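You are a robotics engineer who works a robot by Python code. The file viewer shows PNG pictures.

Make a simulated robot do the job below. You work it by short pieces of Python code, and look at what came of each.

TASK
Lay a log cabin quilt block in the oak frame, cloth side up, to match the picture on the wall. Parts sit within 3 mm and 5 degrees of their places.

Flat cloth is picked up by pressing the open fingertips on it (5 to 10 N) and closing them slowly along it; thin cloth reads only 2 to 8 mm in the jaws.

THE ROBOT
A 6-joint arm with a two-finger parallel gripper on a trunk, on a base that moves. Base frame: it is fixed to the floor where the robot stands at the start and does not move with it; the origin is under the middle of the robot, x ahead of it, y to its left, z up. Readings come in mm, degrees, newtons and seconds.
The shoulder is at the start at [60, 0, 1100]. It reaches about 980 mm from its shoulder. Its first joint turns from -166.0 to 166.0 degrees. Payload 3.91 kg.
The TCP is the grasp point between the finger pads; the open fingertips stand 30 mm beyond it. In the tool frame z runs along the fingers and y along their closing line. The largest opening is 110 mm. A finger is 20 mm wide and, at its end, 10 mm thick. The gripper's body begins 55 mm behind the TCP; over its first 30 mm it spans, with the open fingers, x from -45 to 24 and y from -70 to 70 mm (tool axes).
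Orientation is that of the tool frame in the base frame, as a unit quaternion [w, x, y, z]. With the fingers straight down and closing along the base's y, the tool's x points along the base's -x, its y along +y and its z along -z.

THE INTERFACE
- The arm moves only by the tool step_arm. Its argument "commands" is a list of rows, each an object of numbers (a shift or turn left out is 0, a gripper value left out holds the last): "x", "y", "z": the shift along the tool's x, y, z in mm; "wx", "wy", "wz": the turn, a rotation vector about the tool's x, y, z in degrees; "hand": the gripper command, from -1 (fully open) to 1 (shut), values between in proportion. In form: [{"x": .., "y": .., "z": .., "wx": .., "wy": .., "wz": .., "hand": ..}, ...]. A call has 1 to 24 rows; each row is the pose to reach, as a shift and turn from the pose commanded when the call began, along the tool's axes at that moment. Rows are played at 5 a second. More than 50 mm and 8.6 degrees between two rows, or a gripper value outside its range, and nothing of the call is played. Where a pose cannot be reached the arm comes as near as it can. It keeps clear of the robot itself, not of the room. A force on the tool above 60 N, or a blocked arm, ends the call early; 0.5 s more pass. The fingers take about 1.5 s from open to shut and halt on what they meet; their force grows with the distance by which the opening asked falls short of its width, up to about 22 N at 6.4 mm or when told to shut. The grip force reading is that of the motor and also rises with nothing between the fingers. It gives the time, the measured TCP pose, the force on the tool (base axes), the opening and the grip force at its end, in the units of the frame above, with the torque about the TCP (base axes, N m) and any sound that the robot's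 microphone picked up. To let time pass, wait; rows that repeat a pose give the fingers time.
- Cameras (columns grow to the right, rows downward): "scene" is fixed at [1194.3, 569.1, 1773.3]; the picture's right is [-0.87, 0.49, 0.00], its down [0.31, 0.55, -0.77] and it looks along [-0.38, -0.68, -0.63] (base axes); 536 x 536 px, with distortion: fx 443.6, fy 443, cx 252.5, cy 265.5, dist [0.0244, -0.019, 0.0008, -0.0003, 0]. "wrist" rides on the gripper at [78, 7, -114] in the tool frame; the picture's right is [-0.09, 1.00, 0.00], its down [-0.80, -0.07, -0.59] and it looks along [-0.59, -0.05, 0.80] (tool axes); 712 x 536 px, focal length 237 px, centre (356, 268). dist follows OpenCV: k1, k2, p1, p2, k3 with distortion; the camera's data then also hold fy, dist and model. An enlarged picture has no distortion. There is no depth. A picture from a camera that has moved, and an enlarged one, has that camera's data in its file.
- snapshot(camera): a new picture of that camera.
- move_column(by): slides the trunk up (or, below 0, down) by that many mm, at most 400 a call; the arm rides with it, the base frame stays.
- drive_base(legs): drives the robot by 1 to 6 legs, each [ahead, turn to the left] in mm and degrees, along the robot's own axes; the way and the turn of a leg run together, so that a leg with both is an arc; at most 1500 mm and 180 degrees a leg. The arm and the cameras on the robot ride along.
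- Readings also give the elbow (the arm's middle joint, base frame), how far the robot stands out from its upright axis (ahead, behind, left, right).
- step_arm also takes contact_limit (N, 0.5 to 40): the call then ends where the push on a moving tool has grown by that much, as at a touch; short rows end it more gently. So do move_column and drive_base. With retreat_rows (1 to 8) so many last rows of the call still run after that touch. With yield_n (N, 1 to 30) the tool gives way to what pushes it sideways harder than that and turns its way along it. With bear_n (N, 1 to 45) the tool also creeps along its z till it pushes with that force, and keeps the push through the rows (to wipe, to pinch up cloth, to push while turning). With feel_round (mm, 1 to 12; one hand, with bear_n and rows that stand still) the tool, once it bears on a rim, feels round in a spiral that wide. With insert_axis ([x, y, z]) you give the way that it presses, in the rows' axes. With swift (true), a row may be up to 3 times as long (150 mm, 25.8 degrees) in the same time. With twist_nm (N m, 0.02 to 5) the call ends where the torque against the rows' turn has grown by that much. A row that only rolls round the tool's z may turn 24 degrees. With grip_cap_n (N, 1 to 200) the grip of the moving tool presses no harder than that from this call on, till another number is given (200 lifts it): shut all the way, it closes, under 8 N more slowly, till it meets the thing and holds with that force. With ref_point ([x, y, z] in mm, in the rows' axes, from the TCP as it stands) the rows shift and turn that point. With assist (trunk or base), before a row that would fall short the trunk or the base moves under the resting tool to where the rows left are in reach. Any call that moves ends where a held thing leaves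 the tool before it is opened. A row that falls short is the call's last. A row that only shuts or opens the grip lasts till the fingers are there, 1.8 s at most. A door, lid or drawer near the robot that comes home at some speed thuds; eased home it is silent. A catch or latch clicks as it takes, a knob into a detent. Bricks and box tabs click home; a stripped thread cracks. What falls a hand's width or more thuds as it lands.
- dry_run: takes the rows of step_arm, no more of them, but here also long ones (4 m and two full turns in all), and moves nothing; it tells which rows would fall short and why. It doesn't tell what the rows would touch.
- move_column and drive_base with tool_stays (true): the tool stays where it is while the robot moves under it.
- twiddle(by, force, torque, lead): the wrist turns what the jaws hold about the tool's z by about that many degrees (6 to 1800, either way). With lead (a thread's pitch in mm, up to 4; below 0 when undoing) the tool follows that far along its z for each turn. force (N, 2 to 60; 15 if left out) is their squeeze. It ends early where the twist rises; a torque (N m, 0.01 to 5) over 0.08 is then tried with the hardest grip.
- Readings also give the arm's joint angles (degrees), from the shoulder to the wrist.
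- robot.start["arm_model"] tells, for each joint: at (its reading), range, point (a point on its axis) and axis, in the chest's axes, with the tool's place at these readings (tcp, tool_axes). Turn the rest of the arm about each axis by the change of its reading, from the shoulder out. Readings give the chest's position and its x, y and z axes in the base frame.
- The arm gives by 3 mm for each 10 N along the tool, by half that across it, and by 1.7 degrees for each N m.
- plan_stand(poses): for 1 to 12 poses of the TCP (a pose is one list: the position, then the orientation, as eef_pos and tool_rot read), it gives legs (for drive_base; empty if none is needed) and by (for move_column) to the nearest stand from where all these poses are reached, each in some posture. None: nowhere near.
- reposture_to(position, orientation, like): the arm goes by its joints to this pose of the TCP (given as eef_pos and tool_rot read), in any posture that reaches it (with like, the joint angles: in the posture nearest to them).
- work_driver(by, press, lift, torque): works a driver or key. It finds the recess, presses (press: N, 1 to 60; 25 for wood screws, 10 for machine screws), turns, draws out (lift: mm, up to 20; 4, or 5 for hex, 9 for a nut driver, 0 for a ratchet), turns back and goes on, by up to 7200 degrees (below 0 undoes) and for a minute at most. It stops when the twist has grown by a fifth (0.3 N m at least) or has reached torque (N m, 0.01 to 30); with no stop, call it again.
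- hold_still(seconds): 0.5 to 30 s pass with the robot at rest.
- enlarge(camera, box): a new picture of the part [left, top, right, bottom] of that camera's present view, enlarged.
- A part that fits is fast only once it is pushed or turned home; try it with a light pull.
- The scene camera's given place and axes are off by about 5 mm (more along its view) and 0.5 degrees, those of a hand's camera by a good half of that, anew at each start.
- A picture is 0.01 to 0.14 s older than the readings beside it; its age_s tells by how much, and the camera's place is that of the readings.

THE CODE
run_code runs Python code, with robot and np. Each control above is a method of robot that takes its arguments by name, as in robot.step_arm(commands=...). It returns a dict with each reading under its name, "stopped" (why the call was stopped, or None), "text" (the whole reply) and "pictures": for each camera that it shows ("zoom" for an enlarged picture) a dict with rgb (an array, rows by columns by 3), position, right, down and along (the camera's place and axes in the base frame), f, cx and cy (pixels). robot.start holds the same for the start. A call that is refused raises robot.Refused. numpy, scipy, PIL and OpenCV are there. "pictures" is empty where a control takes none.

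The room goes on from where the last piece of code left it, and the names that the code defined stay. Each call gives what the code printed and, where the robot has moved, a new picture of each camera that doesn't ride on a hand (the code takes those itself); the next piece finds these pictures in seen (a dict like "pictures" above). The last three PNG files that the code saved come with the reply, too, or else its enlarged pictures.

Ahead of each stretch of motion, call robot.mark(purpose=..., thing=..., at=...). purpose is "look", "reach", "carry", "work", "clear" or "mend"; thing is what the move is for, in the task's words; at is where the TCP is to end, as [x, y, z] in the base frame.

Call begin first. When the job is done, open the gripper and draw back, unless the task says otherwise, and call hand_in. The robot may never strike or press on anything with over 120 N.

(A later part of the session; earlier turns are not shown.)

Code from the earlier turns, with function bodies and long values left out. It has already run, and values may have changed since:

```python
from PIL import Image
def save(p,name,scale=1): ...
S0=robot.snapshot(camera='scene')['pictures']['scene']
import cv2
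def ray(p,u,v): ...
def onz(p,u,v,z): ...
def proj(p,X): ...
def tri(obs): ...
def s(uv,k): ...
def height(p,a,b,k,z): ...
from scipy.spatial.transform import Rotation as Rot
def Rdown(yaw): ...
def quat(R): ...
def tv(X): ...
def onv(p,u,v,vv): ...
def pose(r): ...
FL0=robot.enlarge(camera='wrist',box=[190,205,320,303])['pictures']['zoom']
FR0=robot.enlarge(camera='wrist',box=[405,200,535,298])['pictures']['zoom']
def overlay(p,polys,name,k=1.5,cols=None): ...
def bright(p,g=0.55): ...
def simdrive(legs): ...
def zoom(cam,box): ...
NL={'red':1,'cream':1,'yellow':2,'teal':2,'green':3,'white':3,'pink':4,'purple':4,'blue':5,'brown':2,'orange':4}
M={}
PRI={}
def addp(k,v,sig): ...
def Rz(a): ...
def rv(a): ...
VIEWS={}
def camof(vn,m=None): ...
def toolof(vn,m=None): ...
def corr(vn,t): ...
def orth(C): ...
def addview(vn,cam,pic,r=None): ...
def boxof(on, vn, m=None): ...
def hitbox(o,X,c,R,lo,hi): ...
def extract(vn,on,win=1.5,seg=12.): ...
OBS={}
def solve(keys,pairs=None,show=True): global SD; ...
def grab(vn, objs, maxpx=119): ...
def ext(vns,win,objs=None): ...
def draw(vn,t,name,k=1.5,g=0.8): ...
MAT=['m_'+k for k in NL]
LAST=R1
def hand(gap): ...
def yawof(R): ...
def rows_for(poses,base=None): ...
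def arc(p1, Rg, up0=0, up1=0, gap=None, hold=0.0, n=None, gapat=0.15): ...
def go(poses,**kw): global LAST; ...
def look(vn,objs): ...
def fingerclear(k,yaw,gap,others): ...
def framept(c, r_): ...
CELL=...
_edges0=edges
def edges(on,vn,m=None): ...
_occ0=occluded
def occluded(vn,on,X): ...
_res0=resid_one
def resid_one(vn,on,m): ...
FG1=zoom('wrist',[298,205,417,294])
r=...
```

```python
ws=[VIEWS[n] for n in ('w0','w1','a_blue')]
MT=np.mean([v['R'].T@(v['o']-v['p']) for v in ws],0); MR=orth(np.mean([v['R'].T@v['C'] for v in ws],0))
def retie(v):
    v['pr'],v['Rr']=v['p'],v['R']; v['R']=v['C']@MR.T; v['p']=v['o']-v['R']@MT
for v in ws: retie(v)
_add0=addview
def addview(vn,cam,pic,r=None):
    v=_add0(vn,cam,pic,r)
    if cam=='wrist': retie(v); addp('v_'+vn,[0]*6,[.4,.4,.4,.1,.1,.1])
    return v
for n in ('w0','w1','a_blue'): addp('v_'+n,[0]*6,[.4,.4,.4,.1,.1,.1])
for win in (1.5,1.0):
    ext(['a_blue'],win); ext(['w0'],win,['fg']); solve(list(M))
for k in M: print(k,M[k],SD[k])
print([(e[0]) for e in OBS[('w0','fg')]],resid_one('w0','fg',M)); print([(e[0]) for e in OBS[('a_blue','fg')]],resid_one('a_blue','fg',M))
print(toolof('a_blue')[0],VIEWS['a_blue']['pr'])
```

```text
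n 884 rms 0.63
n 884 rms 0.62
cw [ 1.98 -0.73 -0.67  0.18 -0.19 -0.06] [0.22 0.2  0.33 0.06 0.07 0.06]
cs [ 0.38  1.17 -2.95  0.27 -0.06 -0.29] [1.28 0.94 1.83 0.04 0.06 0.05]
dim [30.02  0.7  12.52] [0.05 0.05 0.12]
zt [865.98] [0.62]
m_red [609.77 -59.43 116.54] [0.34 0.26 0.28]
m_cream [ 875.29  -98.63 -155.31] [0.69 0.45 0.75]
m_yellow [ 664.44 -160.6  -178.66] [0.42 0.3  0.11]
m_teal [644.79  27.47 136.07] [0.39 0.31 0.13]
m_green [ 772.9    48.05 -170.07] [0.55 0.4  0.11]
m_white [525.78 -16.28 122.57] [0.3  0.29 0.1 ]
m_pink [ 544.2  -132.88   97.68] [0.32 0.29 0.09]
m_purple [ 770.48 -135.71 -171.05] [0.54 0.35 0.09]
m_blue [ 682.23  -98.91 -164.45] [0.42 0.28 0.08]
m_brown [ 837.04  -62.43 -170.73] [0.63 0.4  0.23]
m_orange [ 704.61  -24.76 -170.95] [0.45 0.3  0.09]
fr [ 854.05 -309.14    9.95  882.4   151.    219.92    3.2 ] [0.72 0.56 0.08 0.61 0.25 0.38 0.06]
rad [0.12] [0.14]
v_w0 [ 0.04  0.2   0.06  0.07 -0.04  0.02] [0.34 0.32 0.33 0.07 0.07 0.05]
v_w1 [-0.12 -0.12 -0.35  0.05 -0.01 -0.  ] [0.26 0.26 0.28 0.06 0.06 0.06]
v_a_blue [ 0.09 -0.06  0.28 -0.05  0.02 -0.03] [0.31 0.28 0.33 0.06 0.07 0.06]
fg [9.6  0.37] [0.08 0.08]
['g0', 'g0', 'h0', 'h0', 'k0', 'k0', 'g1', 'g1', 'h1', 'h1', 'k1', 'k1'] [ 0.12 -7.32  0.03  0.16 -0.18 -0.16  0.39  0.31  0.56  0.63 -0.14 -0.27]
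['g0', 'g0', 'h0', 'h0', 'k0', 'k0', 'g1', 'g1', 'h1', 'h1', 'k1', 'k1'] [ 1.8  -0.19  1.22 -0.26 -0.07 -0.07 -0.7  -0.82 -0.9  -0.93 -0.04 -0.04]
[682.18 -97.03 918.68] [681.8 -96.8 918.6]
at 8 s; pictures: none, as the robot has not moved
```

```python
def line(base,p1,Rg,fr=(.3,.62,.87,.98,1.),gap=None,lat=None):
    p,R=base; w=Rot.from_matrix(R.T@Rg).as_rotvec(); out=[]; p1=np.array(p1,float)
    for i,f in enumerate(fr):
        l=min(1,f*1.7) if lat is None else lat[i]
        out.append((np.r_[p[:2]+l*(p1-p)[:2],p[2]+f*(p1[2]-p[2])],R@Rot.from_rotvec(w*l).as_matrix(),gap))
    return out
def gob(poses,base,**kw):
    # rows relative to the pose that the pictures gave
    global LAST
    r=robot.step_arm(commands=rows_for(poses,base),**kw); LAST=r; p,R=pose(r)
    e=np.degrees(Rot.from_matrix(R@poses[-1][1].T).as_rotvec())
    print('t',r['time_s'],'pos',p,'err',p-poses[-1][0],'rot err',e,'gap',r['finger_gap'],'grip',r['grip_force'],'F',r['contact_force'],'T',r['torque'],'stop',r['stopped'],[l for l in r['text'].split('\n') if 'sound' in l.lower() or 'short' in l.lower()])
    return r
b=M['m_blue']; tgt=np.array([b[0],b[1],M['zt'][0]+30-6.5]); Rg=Rdown(b[2]+180); base=toolof('a_blue')
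ps=line(base,tgt,Rg); ps.append((tgt,Rg,0))
gob(ps,base,grip_cap_n=12)
pic=look('g_blue',MAT+['fr']); save(zoom('wrist',[240,60,480,300]),'w.png',1.5)
u=proj(corr('s0',S0),[tgt-[0,0,20]])[0]; Zs=zoom('scene',[u[0]-25,u[1]-25,u[0]+25,u[1]+25]); save(bright(Zs,.6),'s.png',2)
for win in (1.5,1.): ext(['g_blue'],win); solve(['v_g_blue'],[p for p in OBS if p[0]=='g_blue'])
print(M['v_g_blue'],SD['v_g_blue'],toolof('g_blue')[0]-tgt,np.degrees(Rot.from_matrix(toolof('g_blue')[1]@Rg.T).as_rotvec()),resid_one('g_blue','m_blue',M))
```

```text
t 10.3 pos [681.1 -98.9 889.5] err [-1.13  0.01  0.02] rot err [ 0.08 -0.57  0.43] gap 28.9 grip 10.8 F [-1.0, -0.4, 0.8] T [0.01, 0.01, -0.01] stop None []
n 105 rms 1.13
n 106 rms 1.13
[ 0.14 -0.07  0.38 -0.05  0.07 -0.15] [0.04 0.03 0.04 0.03 0.04 0.02] [-0.05 -0.13 -0.32] [ 0.02 -0.36  0.27] [-3.99 -3.65 -3.68 -3.18 -2.74 -0.41  1.01  1.38  1.71  2.33  2.54]
at 10 s; pictures: scene, w.png, s.png
```

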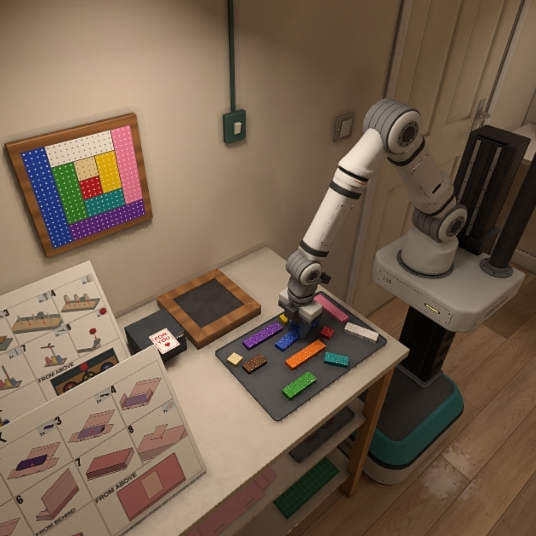

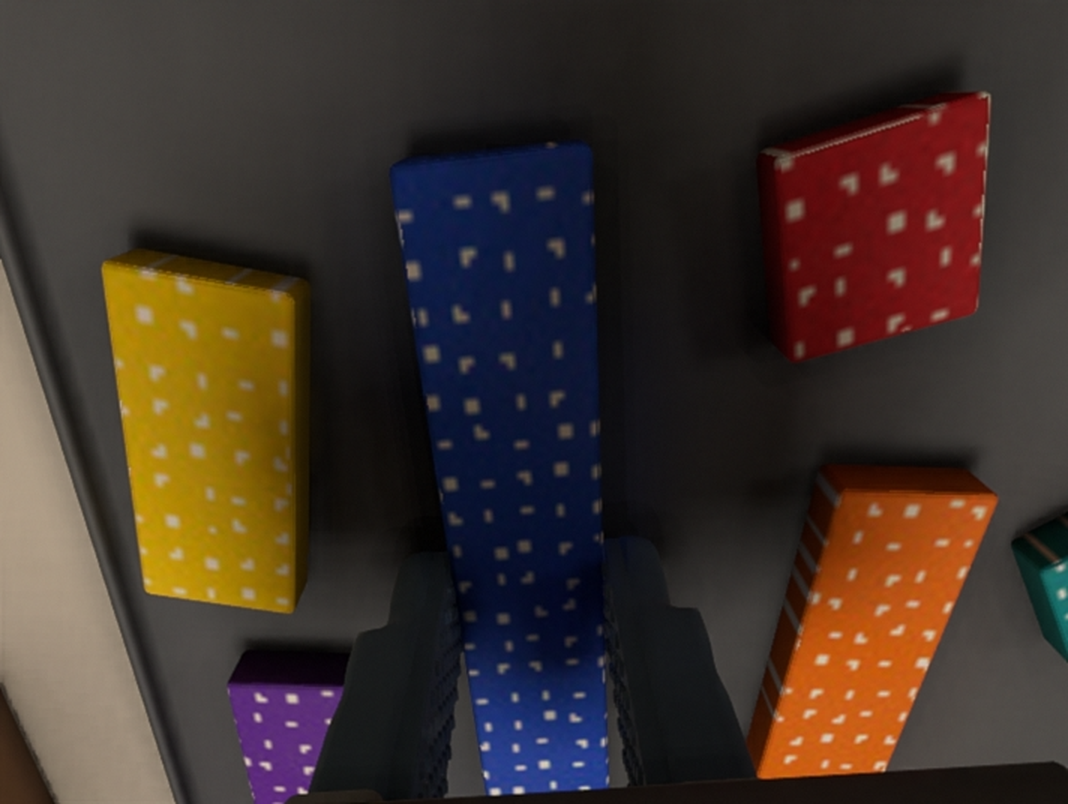

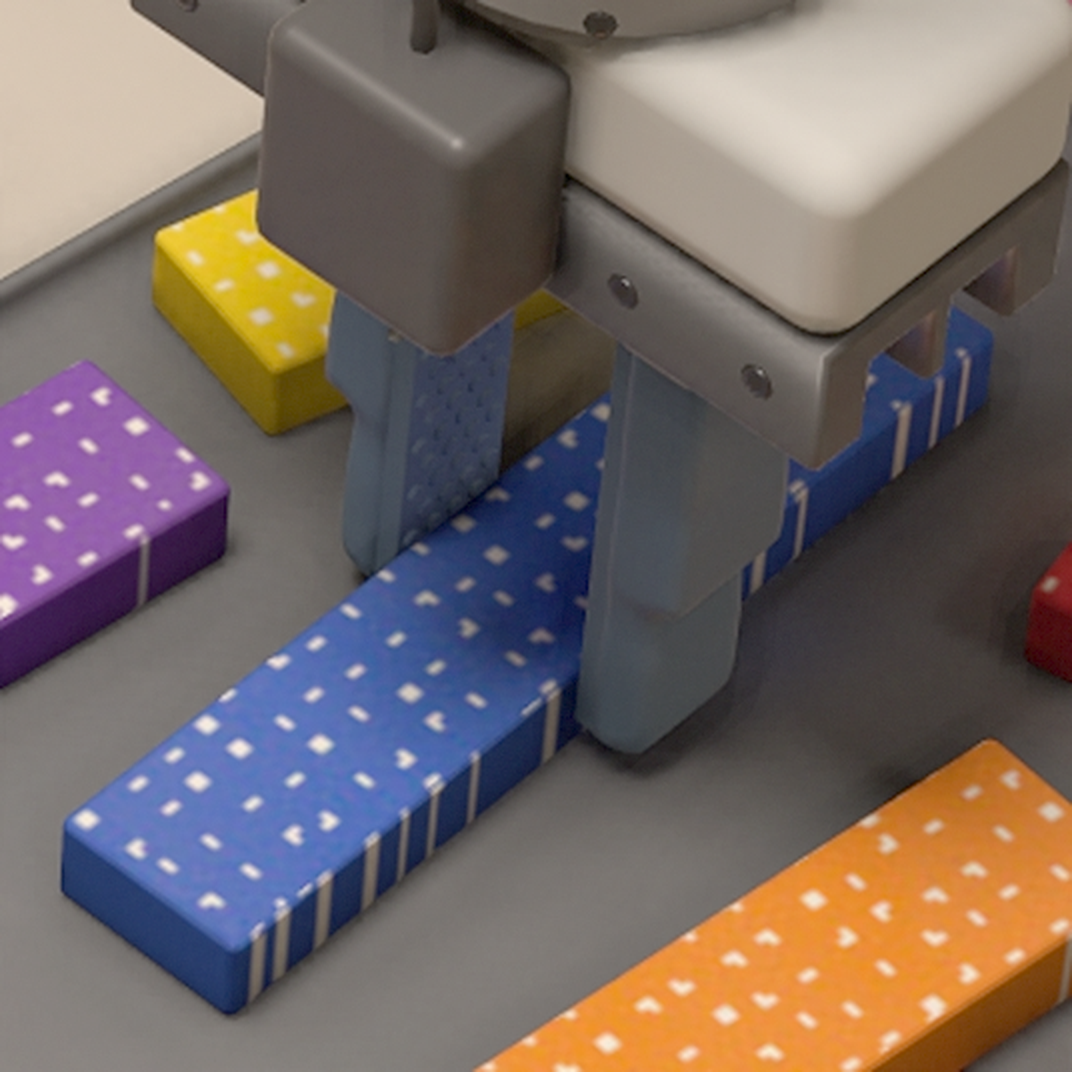

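```python
def fingerlines(vn,t,name,k=2,extra=()):
    q=corr('s0',t); p,R=toolof(vn); g=VIEWS[vn]['gap']/2; pol=[]
    for sg in (1,-1):
        pol.append(p+np.array([[-10,sg*g,30],[10,sg*g,30],[10,sg*(g+10),30],[-10,sg*(g+10),30]])@R.T)
        pol.append(p+np.array([[-10,sg*g,30],[-10,sg*g,0]])@R.T)
    for on in extra:
        E=edges(on,vn); pol.append(np.array([E['t%d'%i][0] for i in range(4)])); pol.append(np.array([E['b%d'%i][0] for i in range(4)]))
    overlay(bright(q,.55),pol,name,k,cols=[(0,255,0)]*4+[(255,255,0)]*20)
Zs2=zoom('scene',[u[0]-12,u[1]-10,u[0]+12,u[1]+14]); fingerlines('g_blue',Zs2,'s.png',extra=['m_blue']); save(bright(Zs2,.5),'s2.png',2)
VIEWS['g_blue']['objs'].append('fg'); t=zoom('wrist',[298,205,417,294]); draw('g_blue',t,'d1.png',g=.45)
```

```text
at 10 s; pictures: s.png, s2.png, d1.png
```

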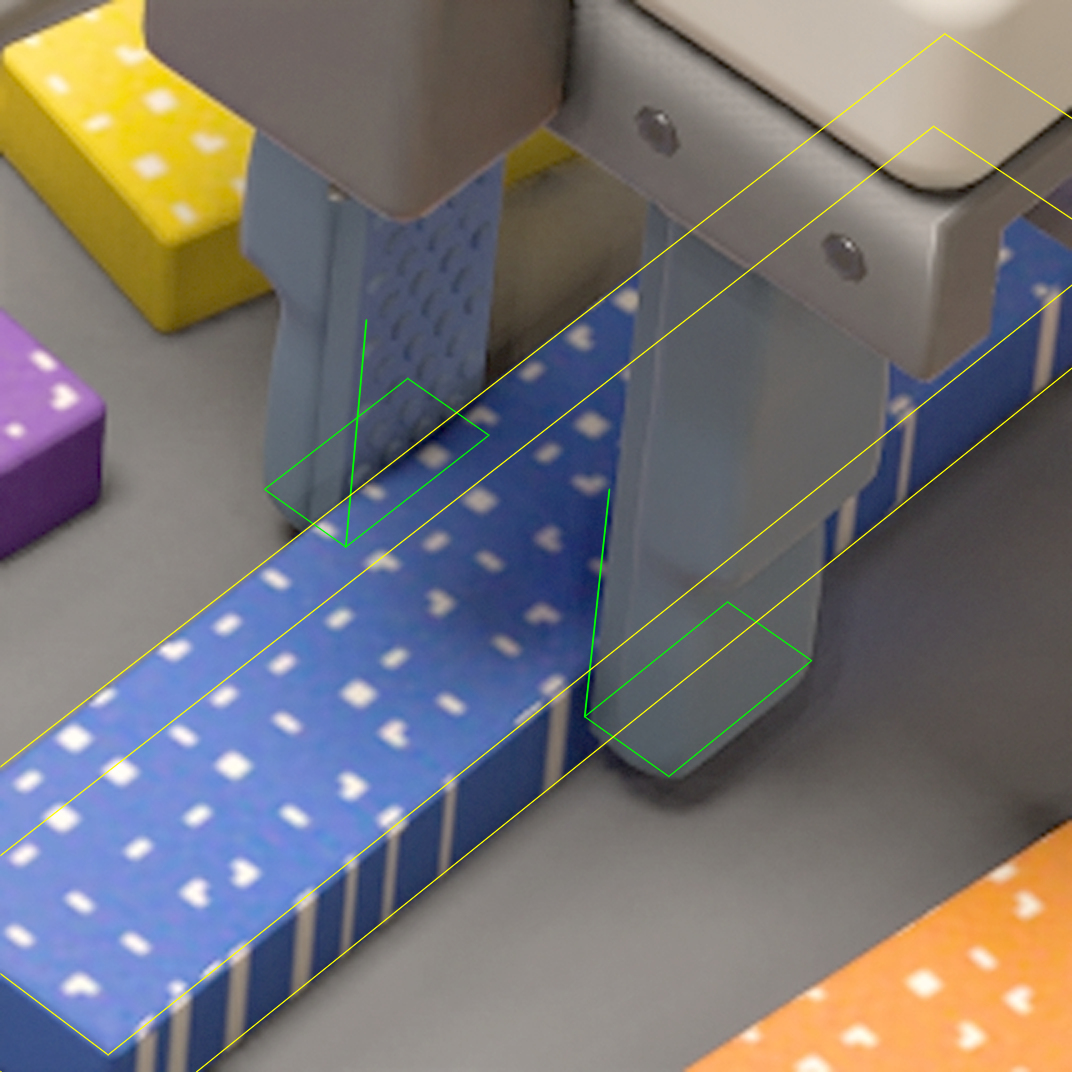

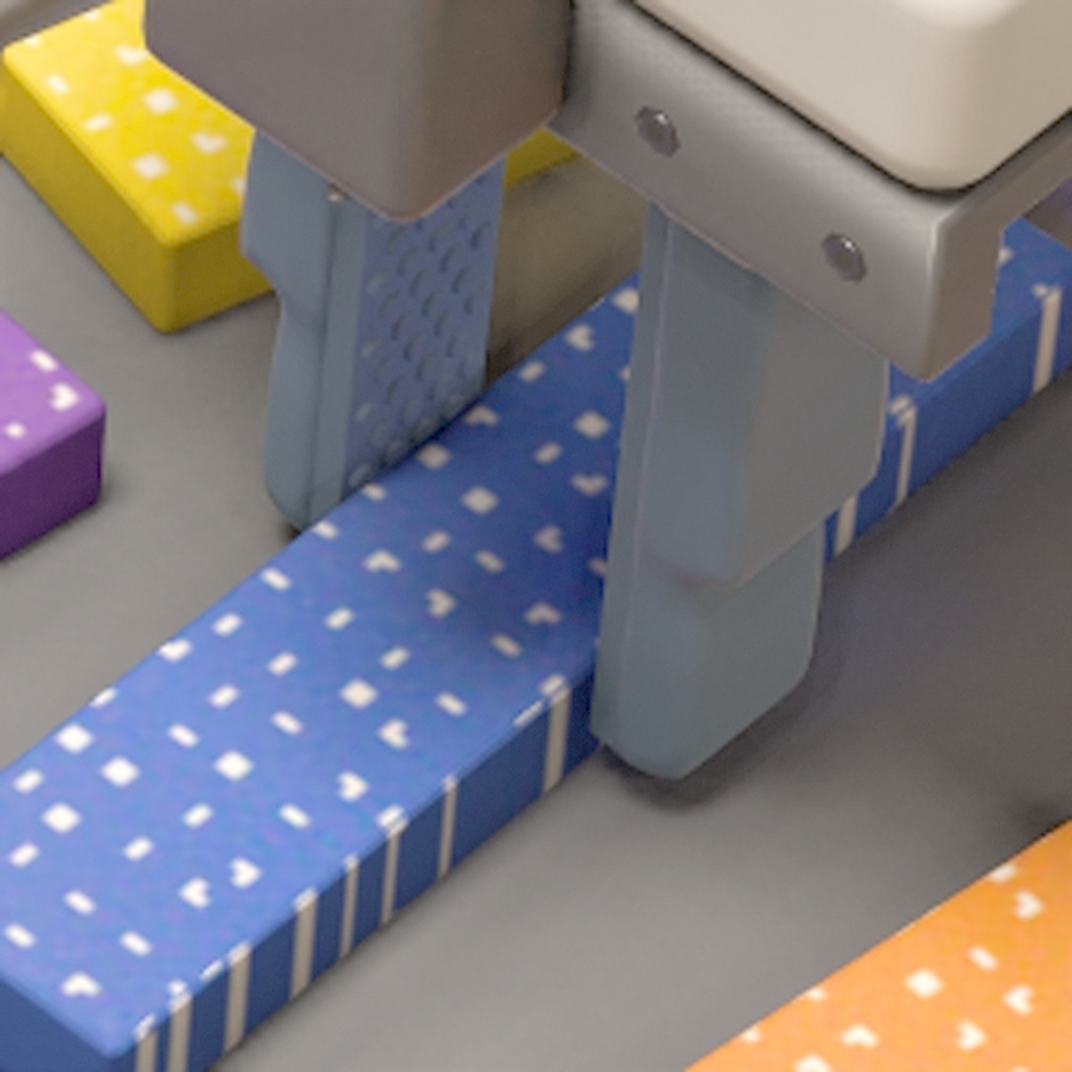

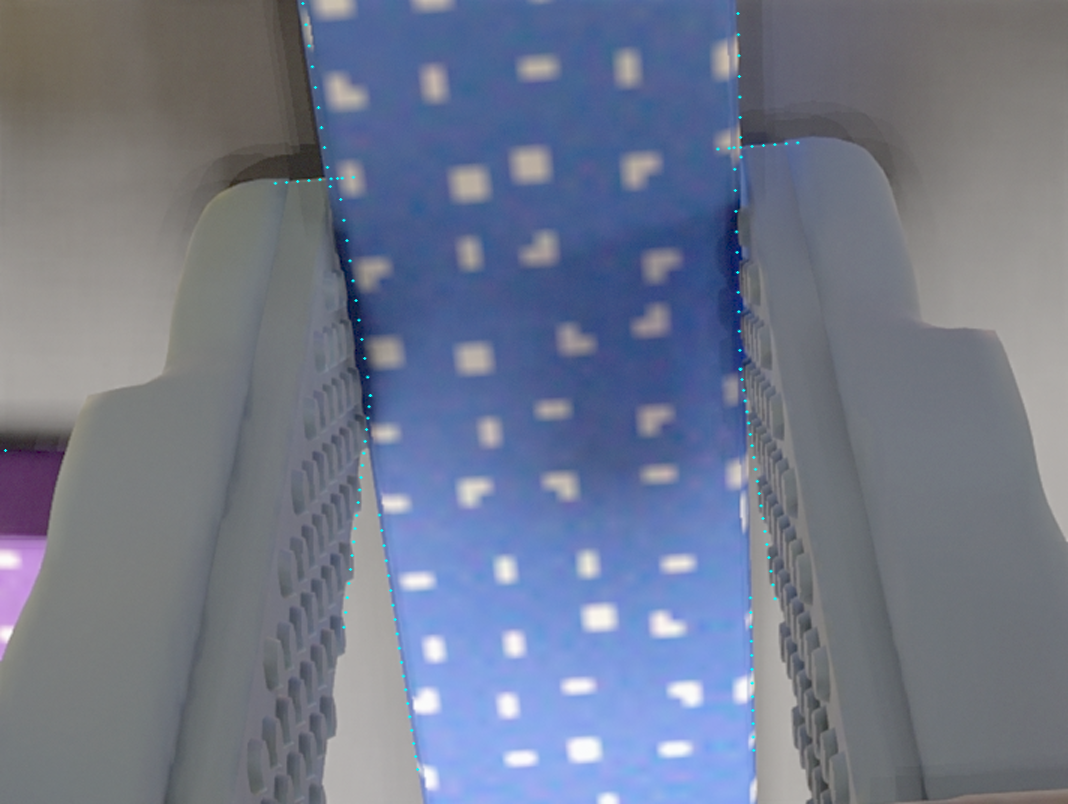

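```python
def rectpad(vn,camvn,t,sg,k=20,z0=-5,z1=36):
    p,R=toolof(vn); g=VIEWS[vn]['gap']/2+0.3; xs=np.arange(-14,14,1/k); zs=np.arange(z0,z1,1/k); X,Z=np.meshgrid(xs,zs)
    P=p+np.stack([X,np.full_like(X,sg*g),Z],-1).reshape(-1,3)@R.T; uv=proj(corr(camvn,t),P).reshape(*X.shape,2).astype(np.float32)
    im=cv2.remap(t['rgb'],uv[...,0],uv[...,1],cv2.INTER_CUBIC).astype(float); c=im[100:400,150:400]
    im=np.clip((im-c.mean())/c.std()*28+120,0,255).astype(np.uint8)
    for z in range(0,36,5): cv2.line(im,(0,int((z-z0)*k)),(50,int((z-z0)*k)),(0,255,0),1); cv2.putText(im,str(z),(2,int((z-z0)*k)-3),0,.5,(0,255,0))
    for x in (-10,0,10): cv2.line(im,(int((x+14)*k),0),(int((x+14)*k),30),(0,255,0),1)
    return im
Image.fromarray(np.hstack([rectpad('w0','w0',FL0,-1),rectpad('g_blue','s0',Zs2,-1)])).save('pad.png')
p,R=toolof('g_blue'); t=zoom('wrist',[160,230,560,400])
overlay(bright(corr('g_blue',t),.5),[p+np.array([[24,-55,-55],[24,55,-55]])@R.T],'rail.png')
overlay(bright(corr('s0',Zs),.6),[p+np.array([[24,-55,-55],[24,55,-55],[-24,55,-55],[-24,-55,-55]])@R.T,p+np.array([[-45,-20,-55],[-45,20,-55]])@R.T],'rail2.png',2)
```

```text
at 10 s; pictures: pad.png, rail.png, rail2.png
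```

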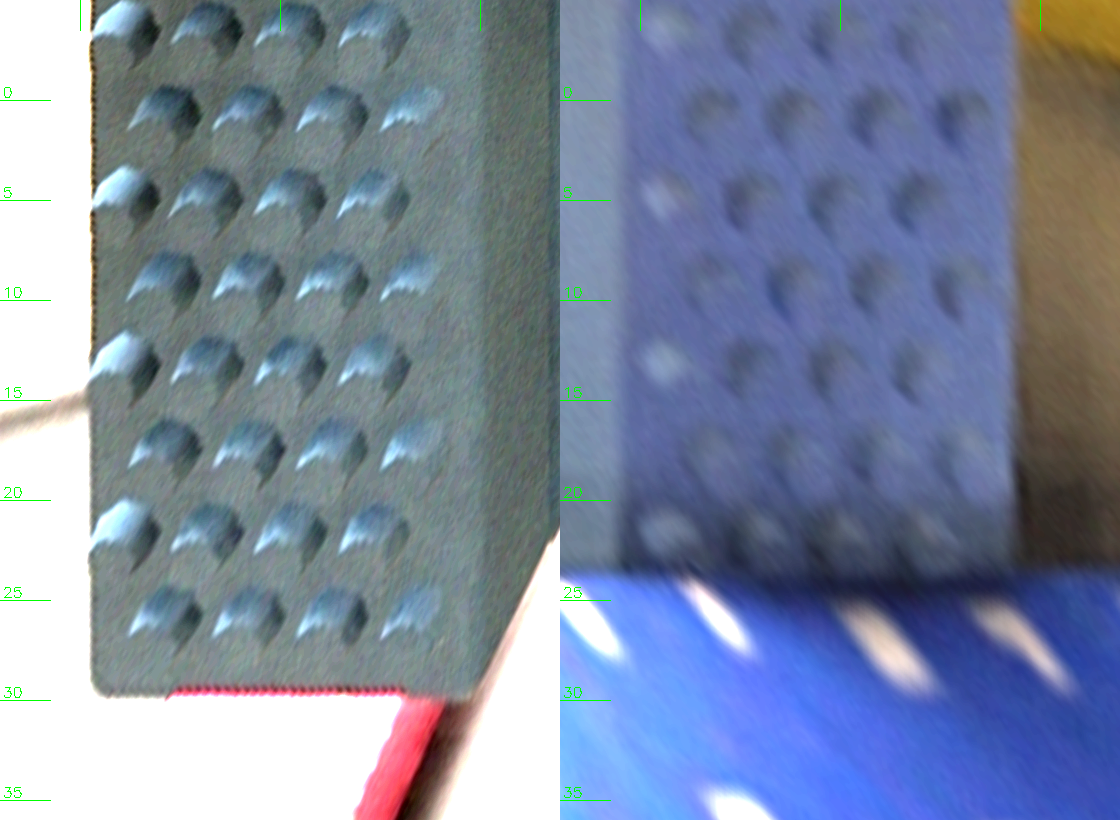

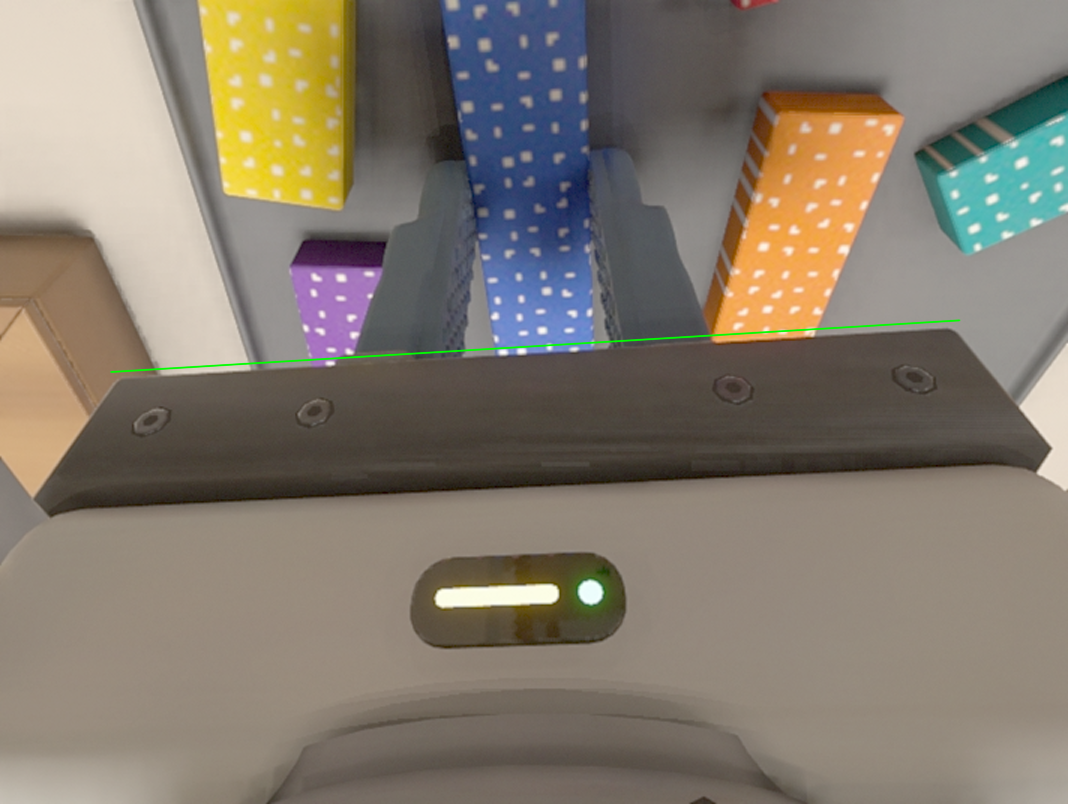

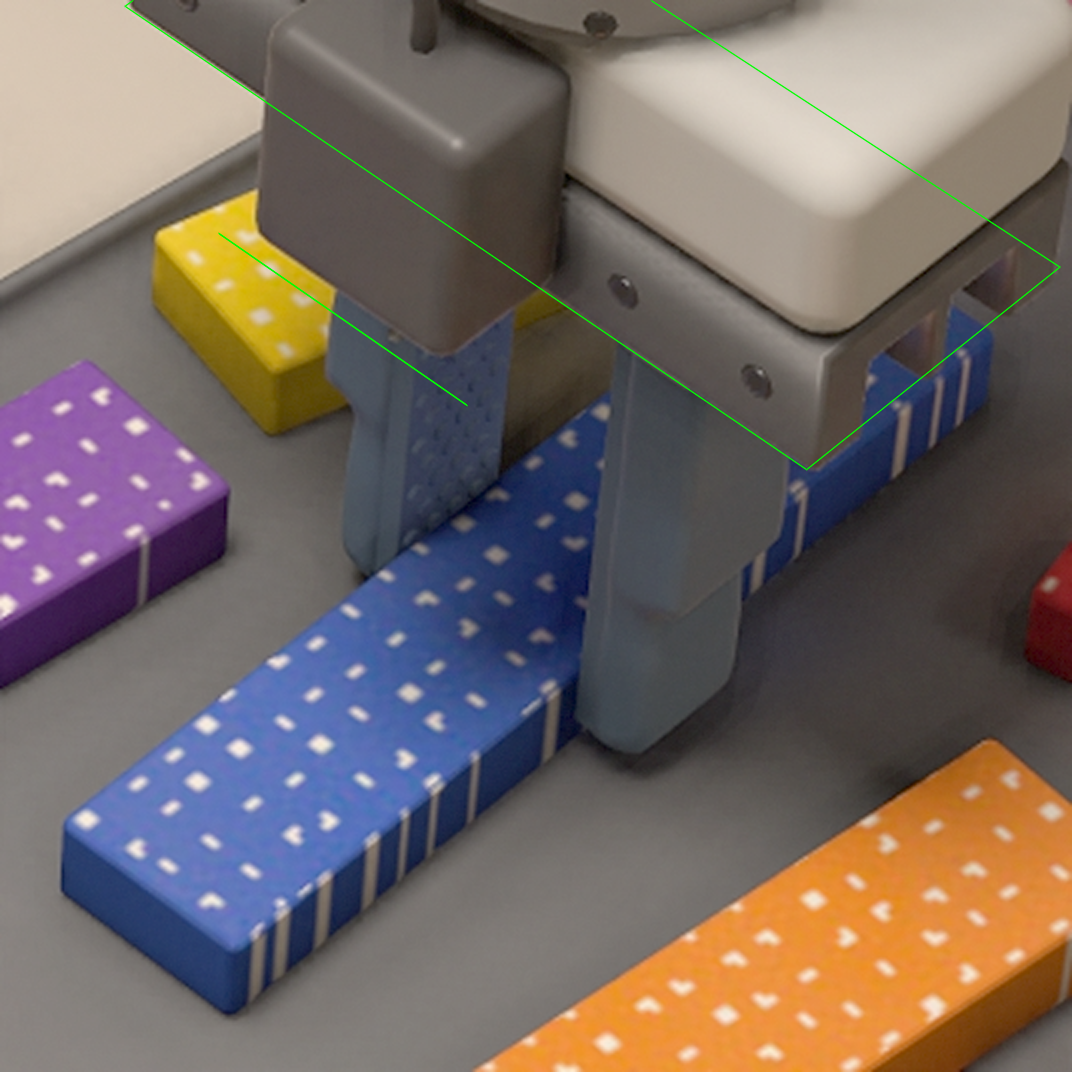

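```python
PRI['fg']=(np.array([9.5,.7]),np.array([1.,1.]))
for key in (('w0','fg'),('a_blue','fg')): OBS[key]=[e for e in OBS[key] if e[0][0]!='h' or key[0]=='w0']
v=VIEWS['g_blue']; v['objs']=[o for o in v['objs'] if o not in ('fg','m_blue')]; OBS.pop(('g_blue','m_blue'))
def sethold(k,vn,prior_from='m_'):
    p,R=toolof(vn); c,Q,hl,hw,T=boxof(prior_from+k,vn); a=R.T@(c-p); ax=R.T@Q[:,0]
    cands=[Q[:,0],-Q[:,0]]+([Q[:,1],-Q[:,1]] if NL[k]==1 else []); ax=max((R.T@c_ for c_ in cands),key=lambda x:x[0])
    addp('h_'+k,[a[0],0,a[2],0,-np.degrees(np.arcsin(ax[2]))],[.3,.3,.15,.4,.15])
sethold('blue','g_blue'); v['objs'].append('h_blue'); v['tiles']['h_blue']=v['tiles']['m_blue']
for win in (1.2,1.): ext(['g_blue'],win); solve(list(M))
for k in ('cw','cs','dim','zt','fr','fg','rad','h_blue','v_g_blue','v_a_blue'): print(k,M[k],SD[k])
print(resid_one('w0','fg',M),resid_one('a_blue','fg',M),resid_one('g_blue','h_blue',M))
fingerlines('g_blue',Zs2,'s.png',extra=['h_blue'])
```

```text
n 986 rms 0.67
n 986 rms 0.67
cw [ 1.93 -0.76 -0.49  0.18 -0.18 -0.06] [0.22 0.19 0.34 0.05 0.06 0.05]
cs [ 0.52  1.66 -3.79  0.27 -0.08 -0.3 ] [1.17 0.9  1.57 0.03 0.06 0.04]
dim [30.04  0.68 12.44] [0.04 0.05 0.12]
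zt [865.4] [0.45]
fr [ 854.43 -309.15    9.97  881.9   151.12  220.18    3.21] [0.55 0.47 0.07 0.45 0.21 0.31 0.05]
fg [9.66 0.36] [0.08 0.1 ]
rad [0.05] [0.13]
h_blue [ 0.06 -0.01 23.11  0.03  0.39] [0.3  0.08 0.15 0.1  0.15]
v_g_blue [ 0.18 -0.11  0.17 -0.01  0.01 -0.1 ] [0.24 0.23 0.26 0.05 0.06 0.05]
v_a_blue [ 0.13 -0.01  0.09 -0.05  0.02  0.  ] [0.24 0.23 0.24 0.05 0.06 0.05]
[-0.46 -7.89  0.11  0.23 -0.18 -0.15  0.68  0.61  0.11  0.19 -0.14 -0.27] [ 1.55 -0.43 -0.07 -0.07 -0.74 -0.86 -0.04 -0.04] [-0.08 -0.19 -0.66 -0.56 -0.56  0.11 -0.43 -0.45 -0.3  -0.24 -0.35]
at 10 s; pictures: s.png
```

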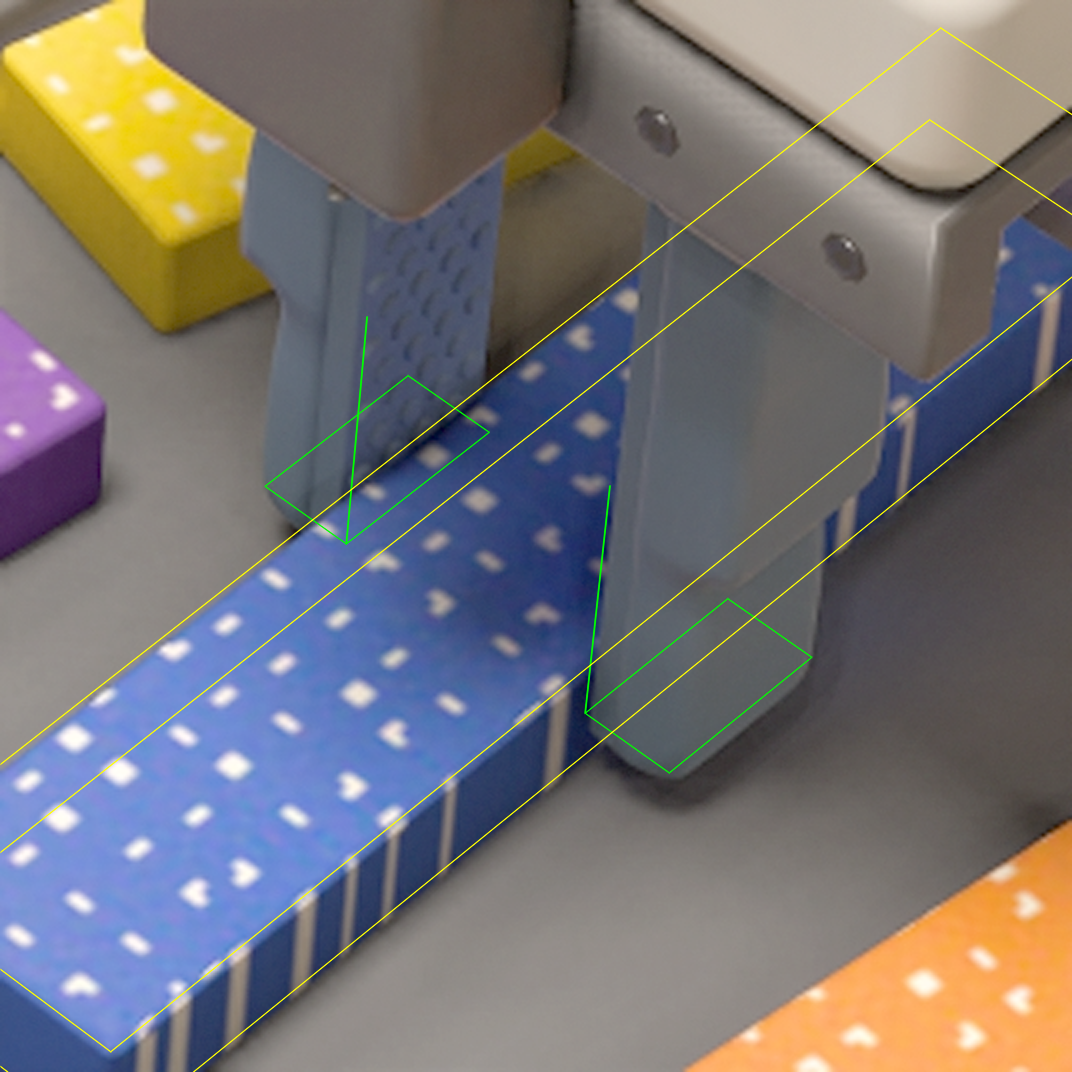

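```python
def placepose(k,vnR=None,du=0,dv=0,yaw_off=None):
    # tool pose that puts the held piece level on the frame's floor at its cell
    h=M['h_'+k]; fa=M['fr'][2]; yaw=fa+yaw_off
    Q=Rdown(yaw); R=Q@(rv([0,h[4],0])@Rz(h[3])).T
    c=framept(*CELL[k])+Rz(fa)@[du,dv,0]; c[2]=M['fr'][3]-3.0+12.0
    return c-R@h[:3],R
def pathinfo(ps,k):
    h=M['h_'+k]; hl=NL[k]*15
    for P,R,g in ps:
        C=np.array([tv(P+R@(h[:3]+[a*hl,b*15,12])) for a in (1,-1) for b in (1,-1)])
        print(tv(P).round(0),round(yawof(R)),'u',C[:,0].min().round(),C[:,0].max().round(),'v',C[:,1].min().round(),C[:,1].max().round(),'bottom',C[:,2].min().round())
P,R=placepose('blue',yaw_off=-90); print(P)
ps=arc(P+[0,0,13],R,up0=95,up1=35,hold=0.08); pathinfo(ps,'blue')
print(robot.dry_run(commands=rows_for(ps))['text'])
```

```text
[ 913.52 -298.65  914.02]
[ 202. -226.  916.] 16 u 127.0 279.0 v -248.0 -203.0 bottom 880.0
[ 215. -241.  937.] 9 u 141.0 291.0 v -257.0 -226.0 bottom 902.0
[ 230. -258.  946.] 2 u 154.0 306.0 v -283.0 -234.0 bottom 910.0
[ 245. -277.  951.] -5 u 169.0 321.0 v -310.0 -243.0 bottom 915.0
[ 260. -295.  954.] -12 u 185.0 335.0 v -337.0 -253.0 bottom 919.0
[ 275. -313.  956.] -20 u 202.0 348.0 v -363.0 -263.0 bottom 920.0
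[ 290. -331.  957.] -27 u 221.0 359.0 v -388.0 -274.0 bottom 921.0
[ 305. -349.  957.] -35 u 241.0 369.0 v -413.0 -286.0 bottom 921.0
[ 320. -367.  956.] -42 u 262.0 378.0 v -436.0 -299.0 bottom 920.0
[ 335. -385.  955.] -49 u 283.0 386.0 v -457.0 -313.0 bottom 919.0
[ 349. -403.  952.] -56 u 305.0 393.0 v -477.0 -328.0 bottom 917.0
[ 364. -420.  949.] -63 u 328.0 400.0 v -497.0 -344.0 bottom 913.0
[ 377. -437.  944.] -70 u 349.0 405.0 v -513.0 -360.0 bottom 909.0
[ 389. -451.  938.] -76 u 369.0 410.0 v -527.0 -375.0 bottom 903.0
[ 397. -461.  927.] -80 u 382.0 413.0 v -536.0 -386.0 bottom 891.0
every row is in reach
at 10 s; pictures: scene
```

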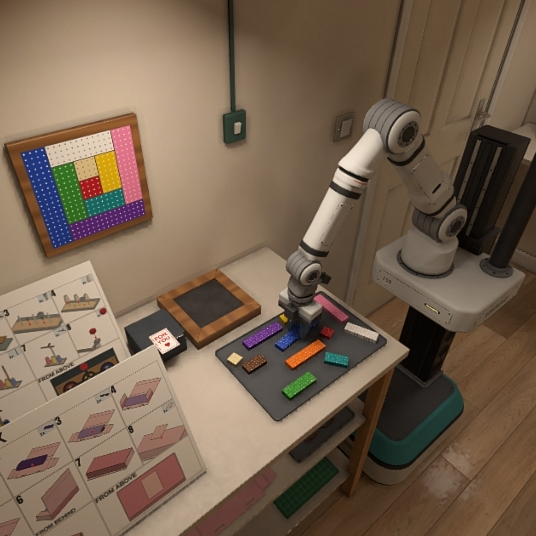

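```python
def arc(p1,Rg,up0=0,up1=0,gap=None,hold=0.0,gapat=0.15,start=None,ease0=True):
    p,R=start or pose(LAST); p1=np.array(p1,float); c=[p,p+[0,0,up0],p1+[0,0,up1],p1]
    w=Rot.from_matrix(R.T@Rg).as_rotvec(); t=np.linspace(0,1,1500)[:,None]
    B=(1-t)**3*c[0]+3*t*(1-t)**2*c[1]+3*t*t*(1-t)*c[2]+t**3*c[3]
    tt=np.clip((t[:,0]-hold)/(1-hold),0,1); a=tt*tt*(3-2*tt); B[:,:2]=p[:2]+a[:,None]*(p1-p)[:2]
    ds=np.maximum(np.linalg.norm(np.diff(B,axis=0),axis=1)/46,np.diff(a)*np.degrees(np.linalg.norm(w))/8.3); S=np.r_[0,np.cumsum(ds)]
    e0=[.22,.55] if ease0 else []; e1=[.55,.28,.08]; m=max(0,int(np.ceil(S[-1]-sum(e0)-sum(e1)))); st=np.cumsum(e0+[1.]*m+e1); out=[]
    for x in st/st[-1]:
        i=min(1499,int(np.searchsorted(S,S[-1]*x-1e-9)))
        out.append((B[i],R@Rot.from_rotvec(w*a[i]).as_matrix(),gap if t[i,0]>=gapat else None))
    return out
robot.mark(purpose='carry',thing='blue strip',at=[float(x) for x in P])
ps=arc(P+[0,0,13],R,up0=90,up1=35,hold=0.08); print(len(ps)); go(ps)
ONMAT=[o for o in MAT if o!='m_blue']; PLACED=[]
pic=look('c_blue',ONMAT+['fr','h_blue']); save(pic,'w.png',1.5)
for win in (3,1.5,1.): ext(['c_blue'],win); solve(list(M))
for k in ('cw','cs','dim','zt','fr','rad','h_blue','v_c_blue'): print(k,M[k],SD[k])
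for on in ('fr','h_blue'): print(on,[(e[0],round(x,1)) for e,x in zip(OBS[('c_blue',on)],resid_one('c_blue',on,M))])
draw('c_blue',zoom('wrist',[280,60,600,300]),'d1.png',g=.7)
u=proj(corr('s0',S0),[P-[0,0,15]])[0]; Zs=zoom('scene',[u[0]-40,u[1]-40,u[0]+40,u[1]+40]); fingerlines('c_blue',Zs,'s.png',extra=['h_blue'])
```

```text
16
t 12.3 pos [ 767.8 -171.3  952.8] err [-145.72  127.35   25.78] rot err [ 0.21  0.51 60.77] gap 0.3 grip 15.0 F [0.2, -0.6, -0.7] T [0.0, 0.03, 0.01] stop stopped in row 8: the held thing left the tool; the commanded pose is now the measured one chest [165.4, -112.5, 1099.5] []
n 1092 rms 0.72
n 1092 rms 0.72
n 1092 rms 0.72
cw [ 1.88 -0.79 -0.43  0.18 -0.17 -0.08] [0.21 0.17 0.33 0.05 0.05 0.05]
cs [ 0.17  2.28 -4.85  0.28 -0.08 -0.3 ] [1.06 0.79 1.38 0.03 0.05 0.04]
dim [30.06  0.77 12.26] [0.04 0.04 0.11]
zt [864.51] [0.42]
fr [ 854.9  -309.37    9.97  881.18  151.29  220.45    3.21] [0.44 0.39 0.06 0.42 0.19 0.28 0.05]
rad [-0.3] [0.12]
h_blue [ 0.06  0.01 23.11  0.01  0.39] [0.3  0.08 0.15 0.09 0.15]
v_c_blue [-0.3  -0.09  1.2  -0.05  0.01  0.11] [0.26 0.24 0.22 0.05 0.06 0.04]
fr [('i0', np.float64(-0.0)), ('i0', np.float64(-0.0)), ('i0', np.float64(0.1)), ('i0', np.float64(0.1)), ('i1', np.float64(0.0)), ('i1', np.float64(-0.1)), ('i1', np.float64(0.0)), ('i1', np.float64(0.1)), ('i1', np.float64(0.0)), ('i1', np.float64(-0.0)), ('i1', np.float64(0.0)), ('i1', np.float64(0.2)), ('i1', np.float64(0.2)), ('i1', np.float64(0.1))]
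h_blue [('t2', np.float64(-2.6))]
at 12 s; pictures: scene, w.png, d1.png, s.png
```

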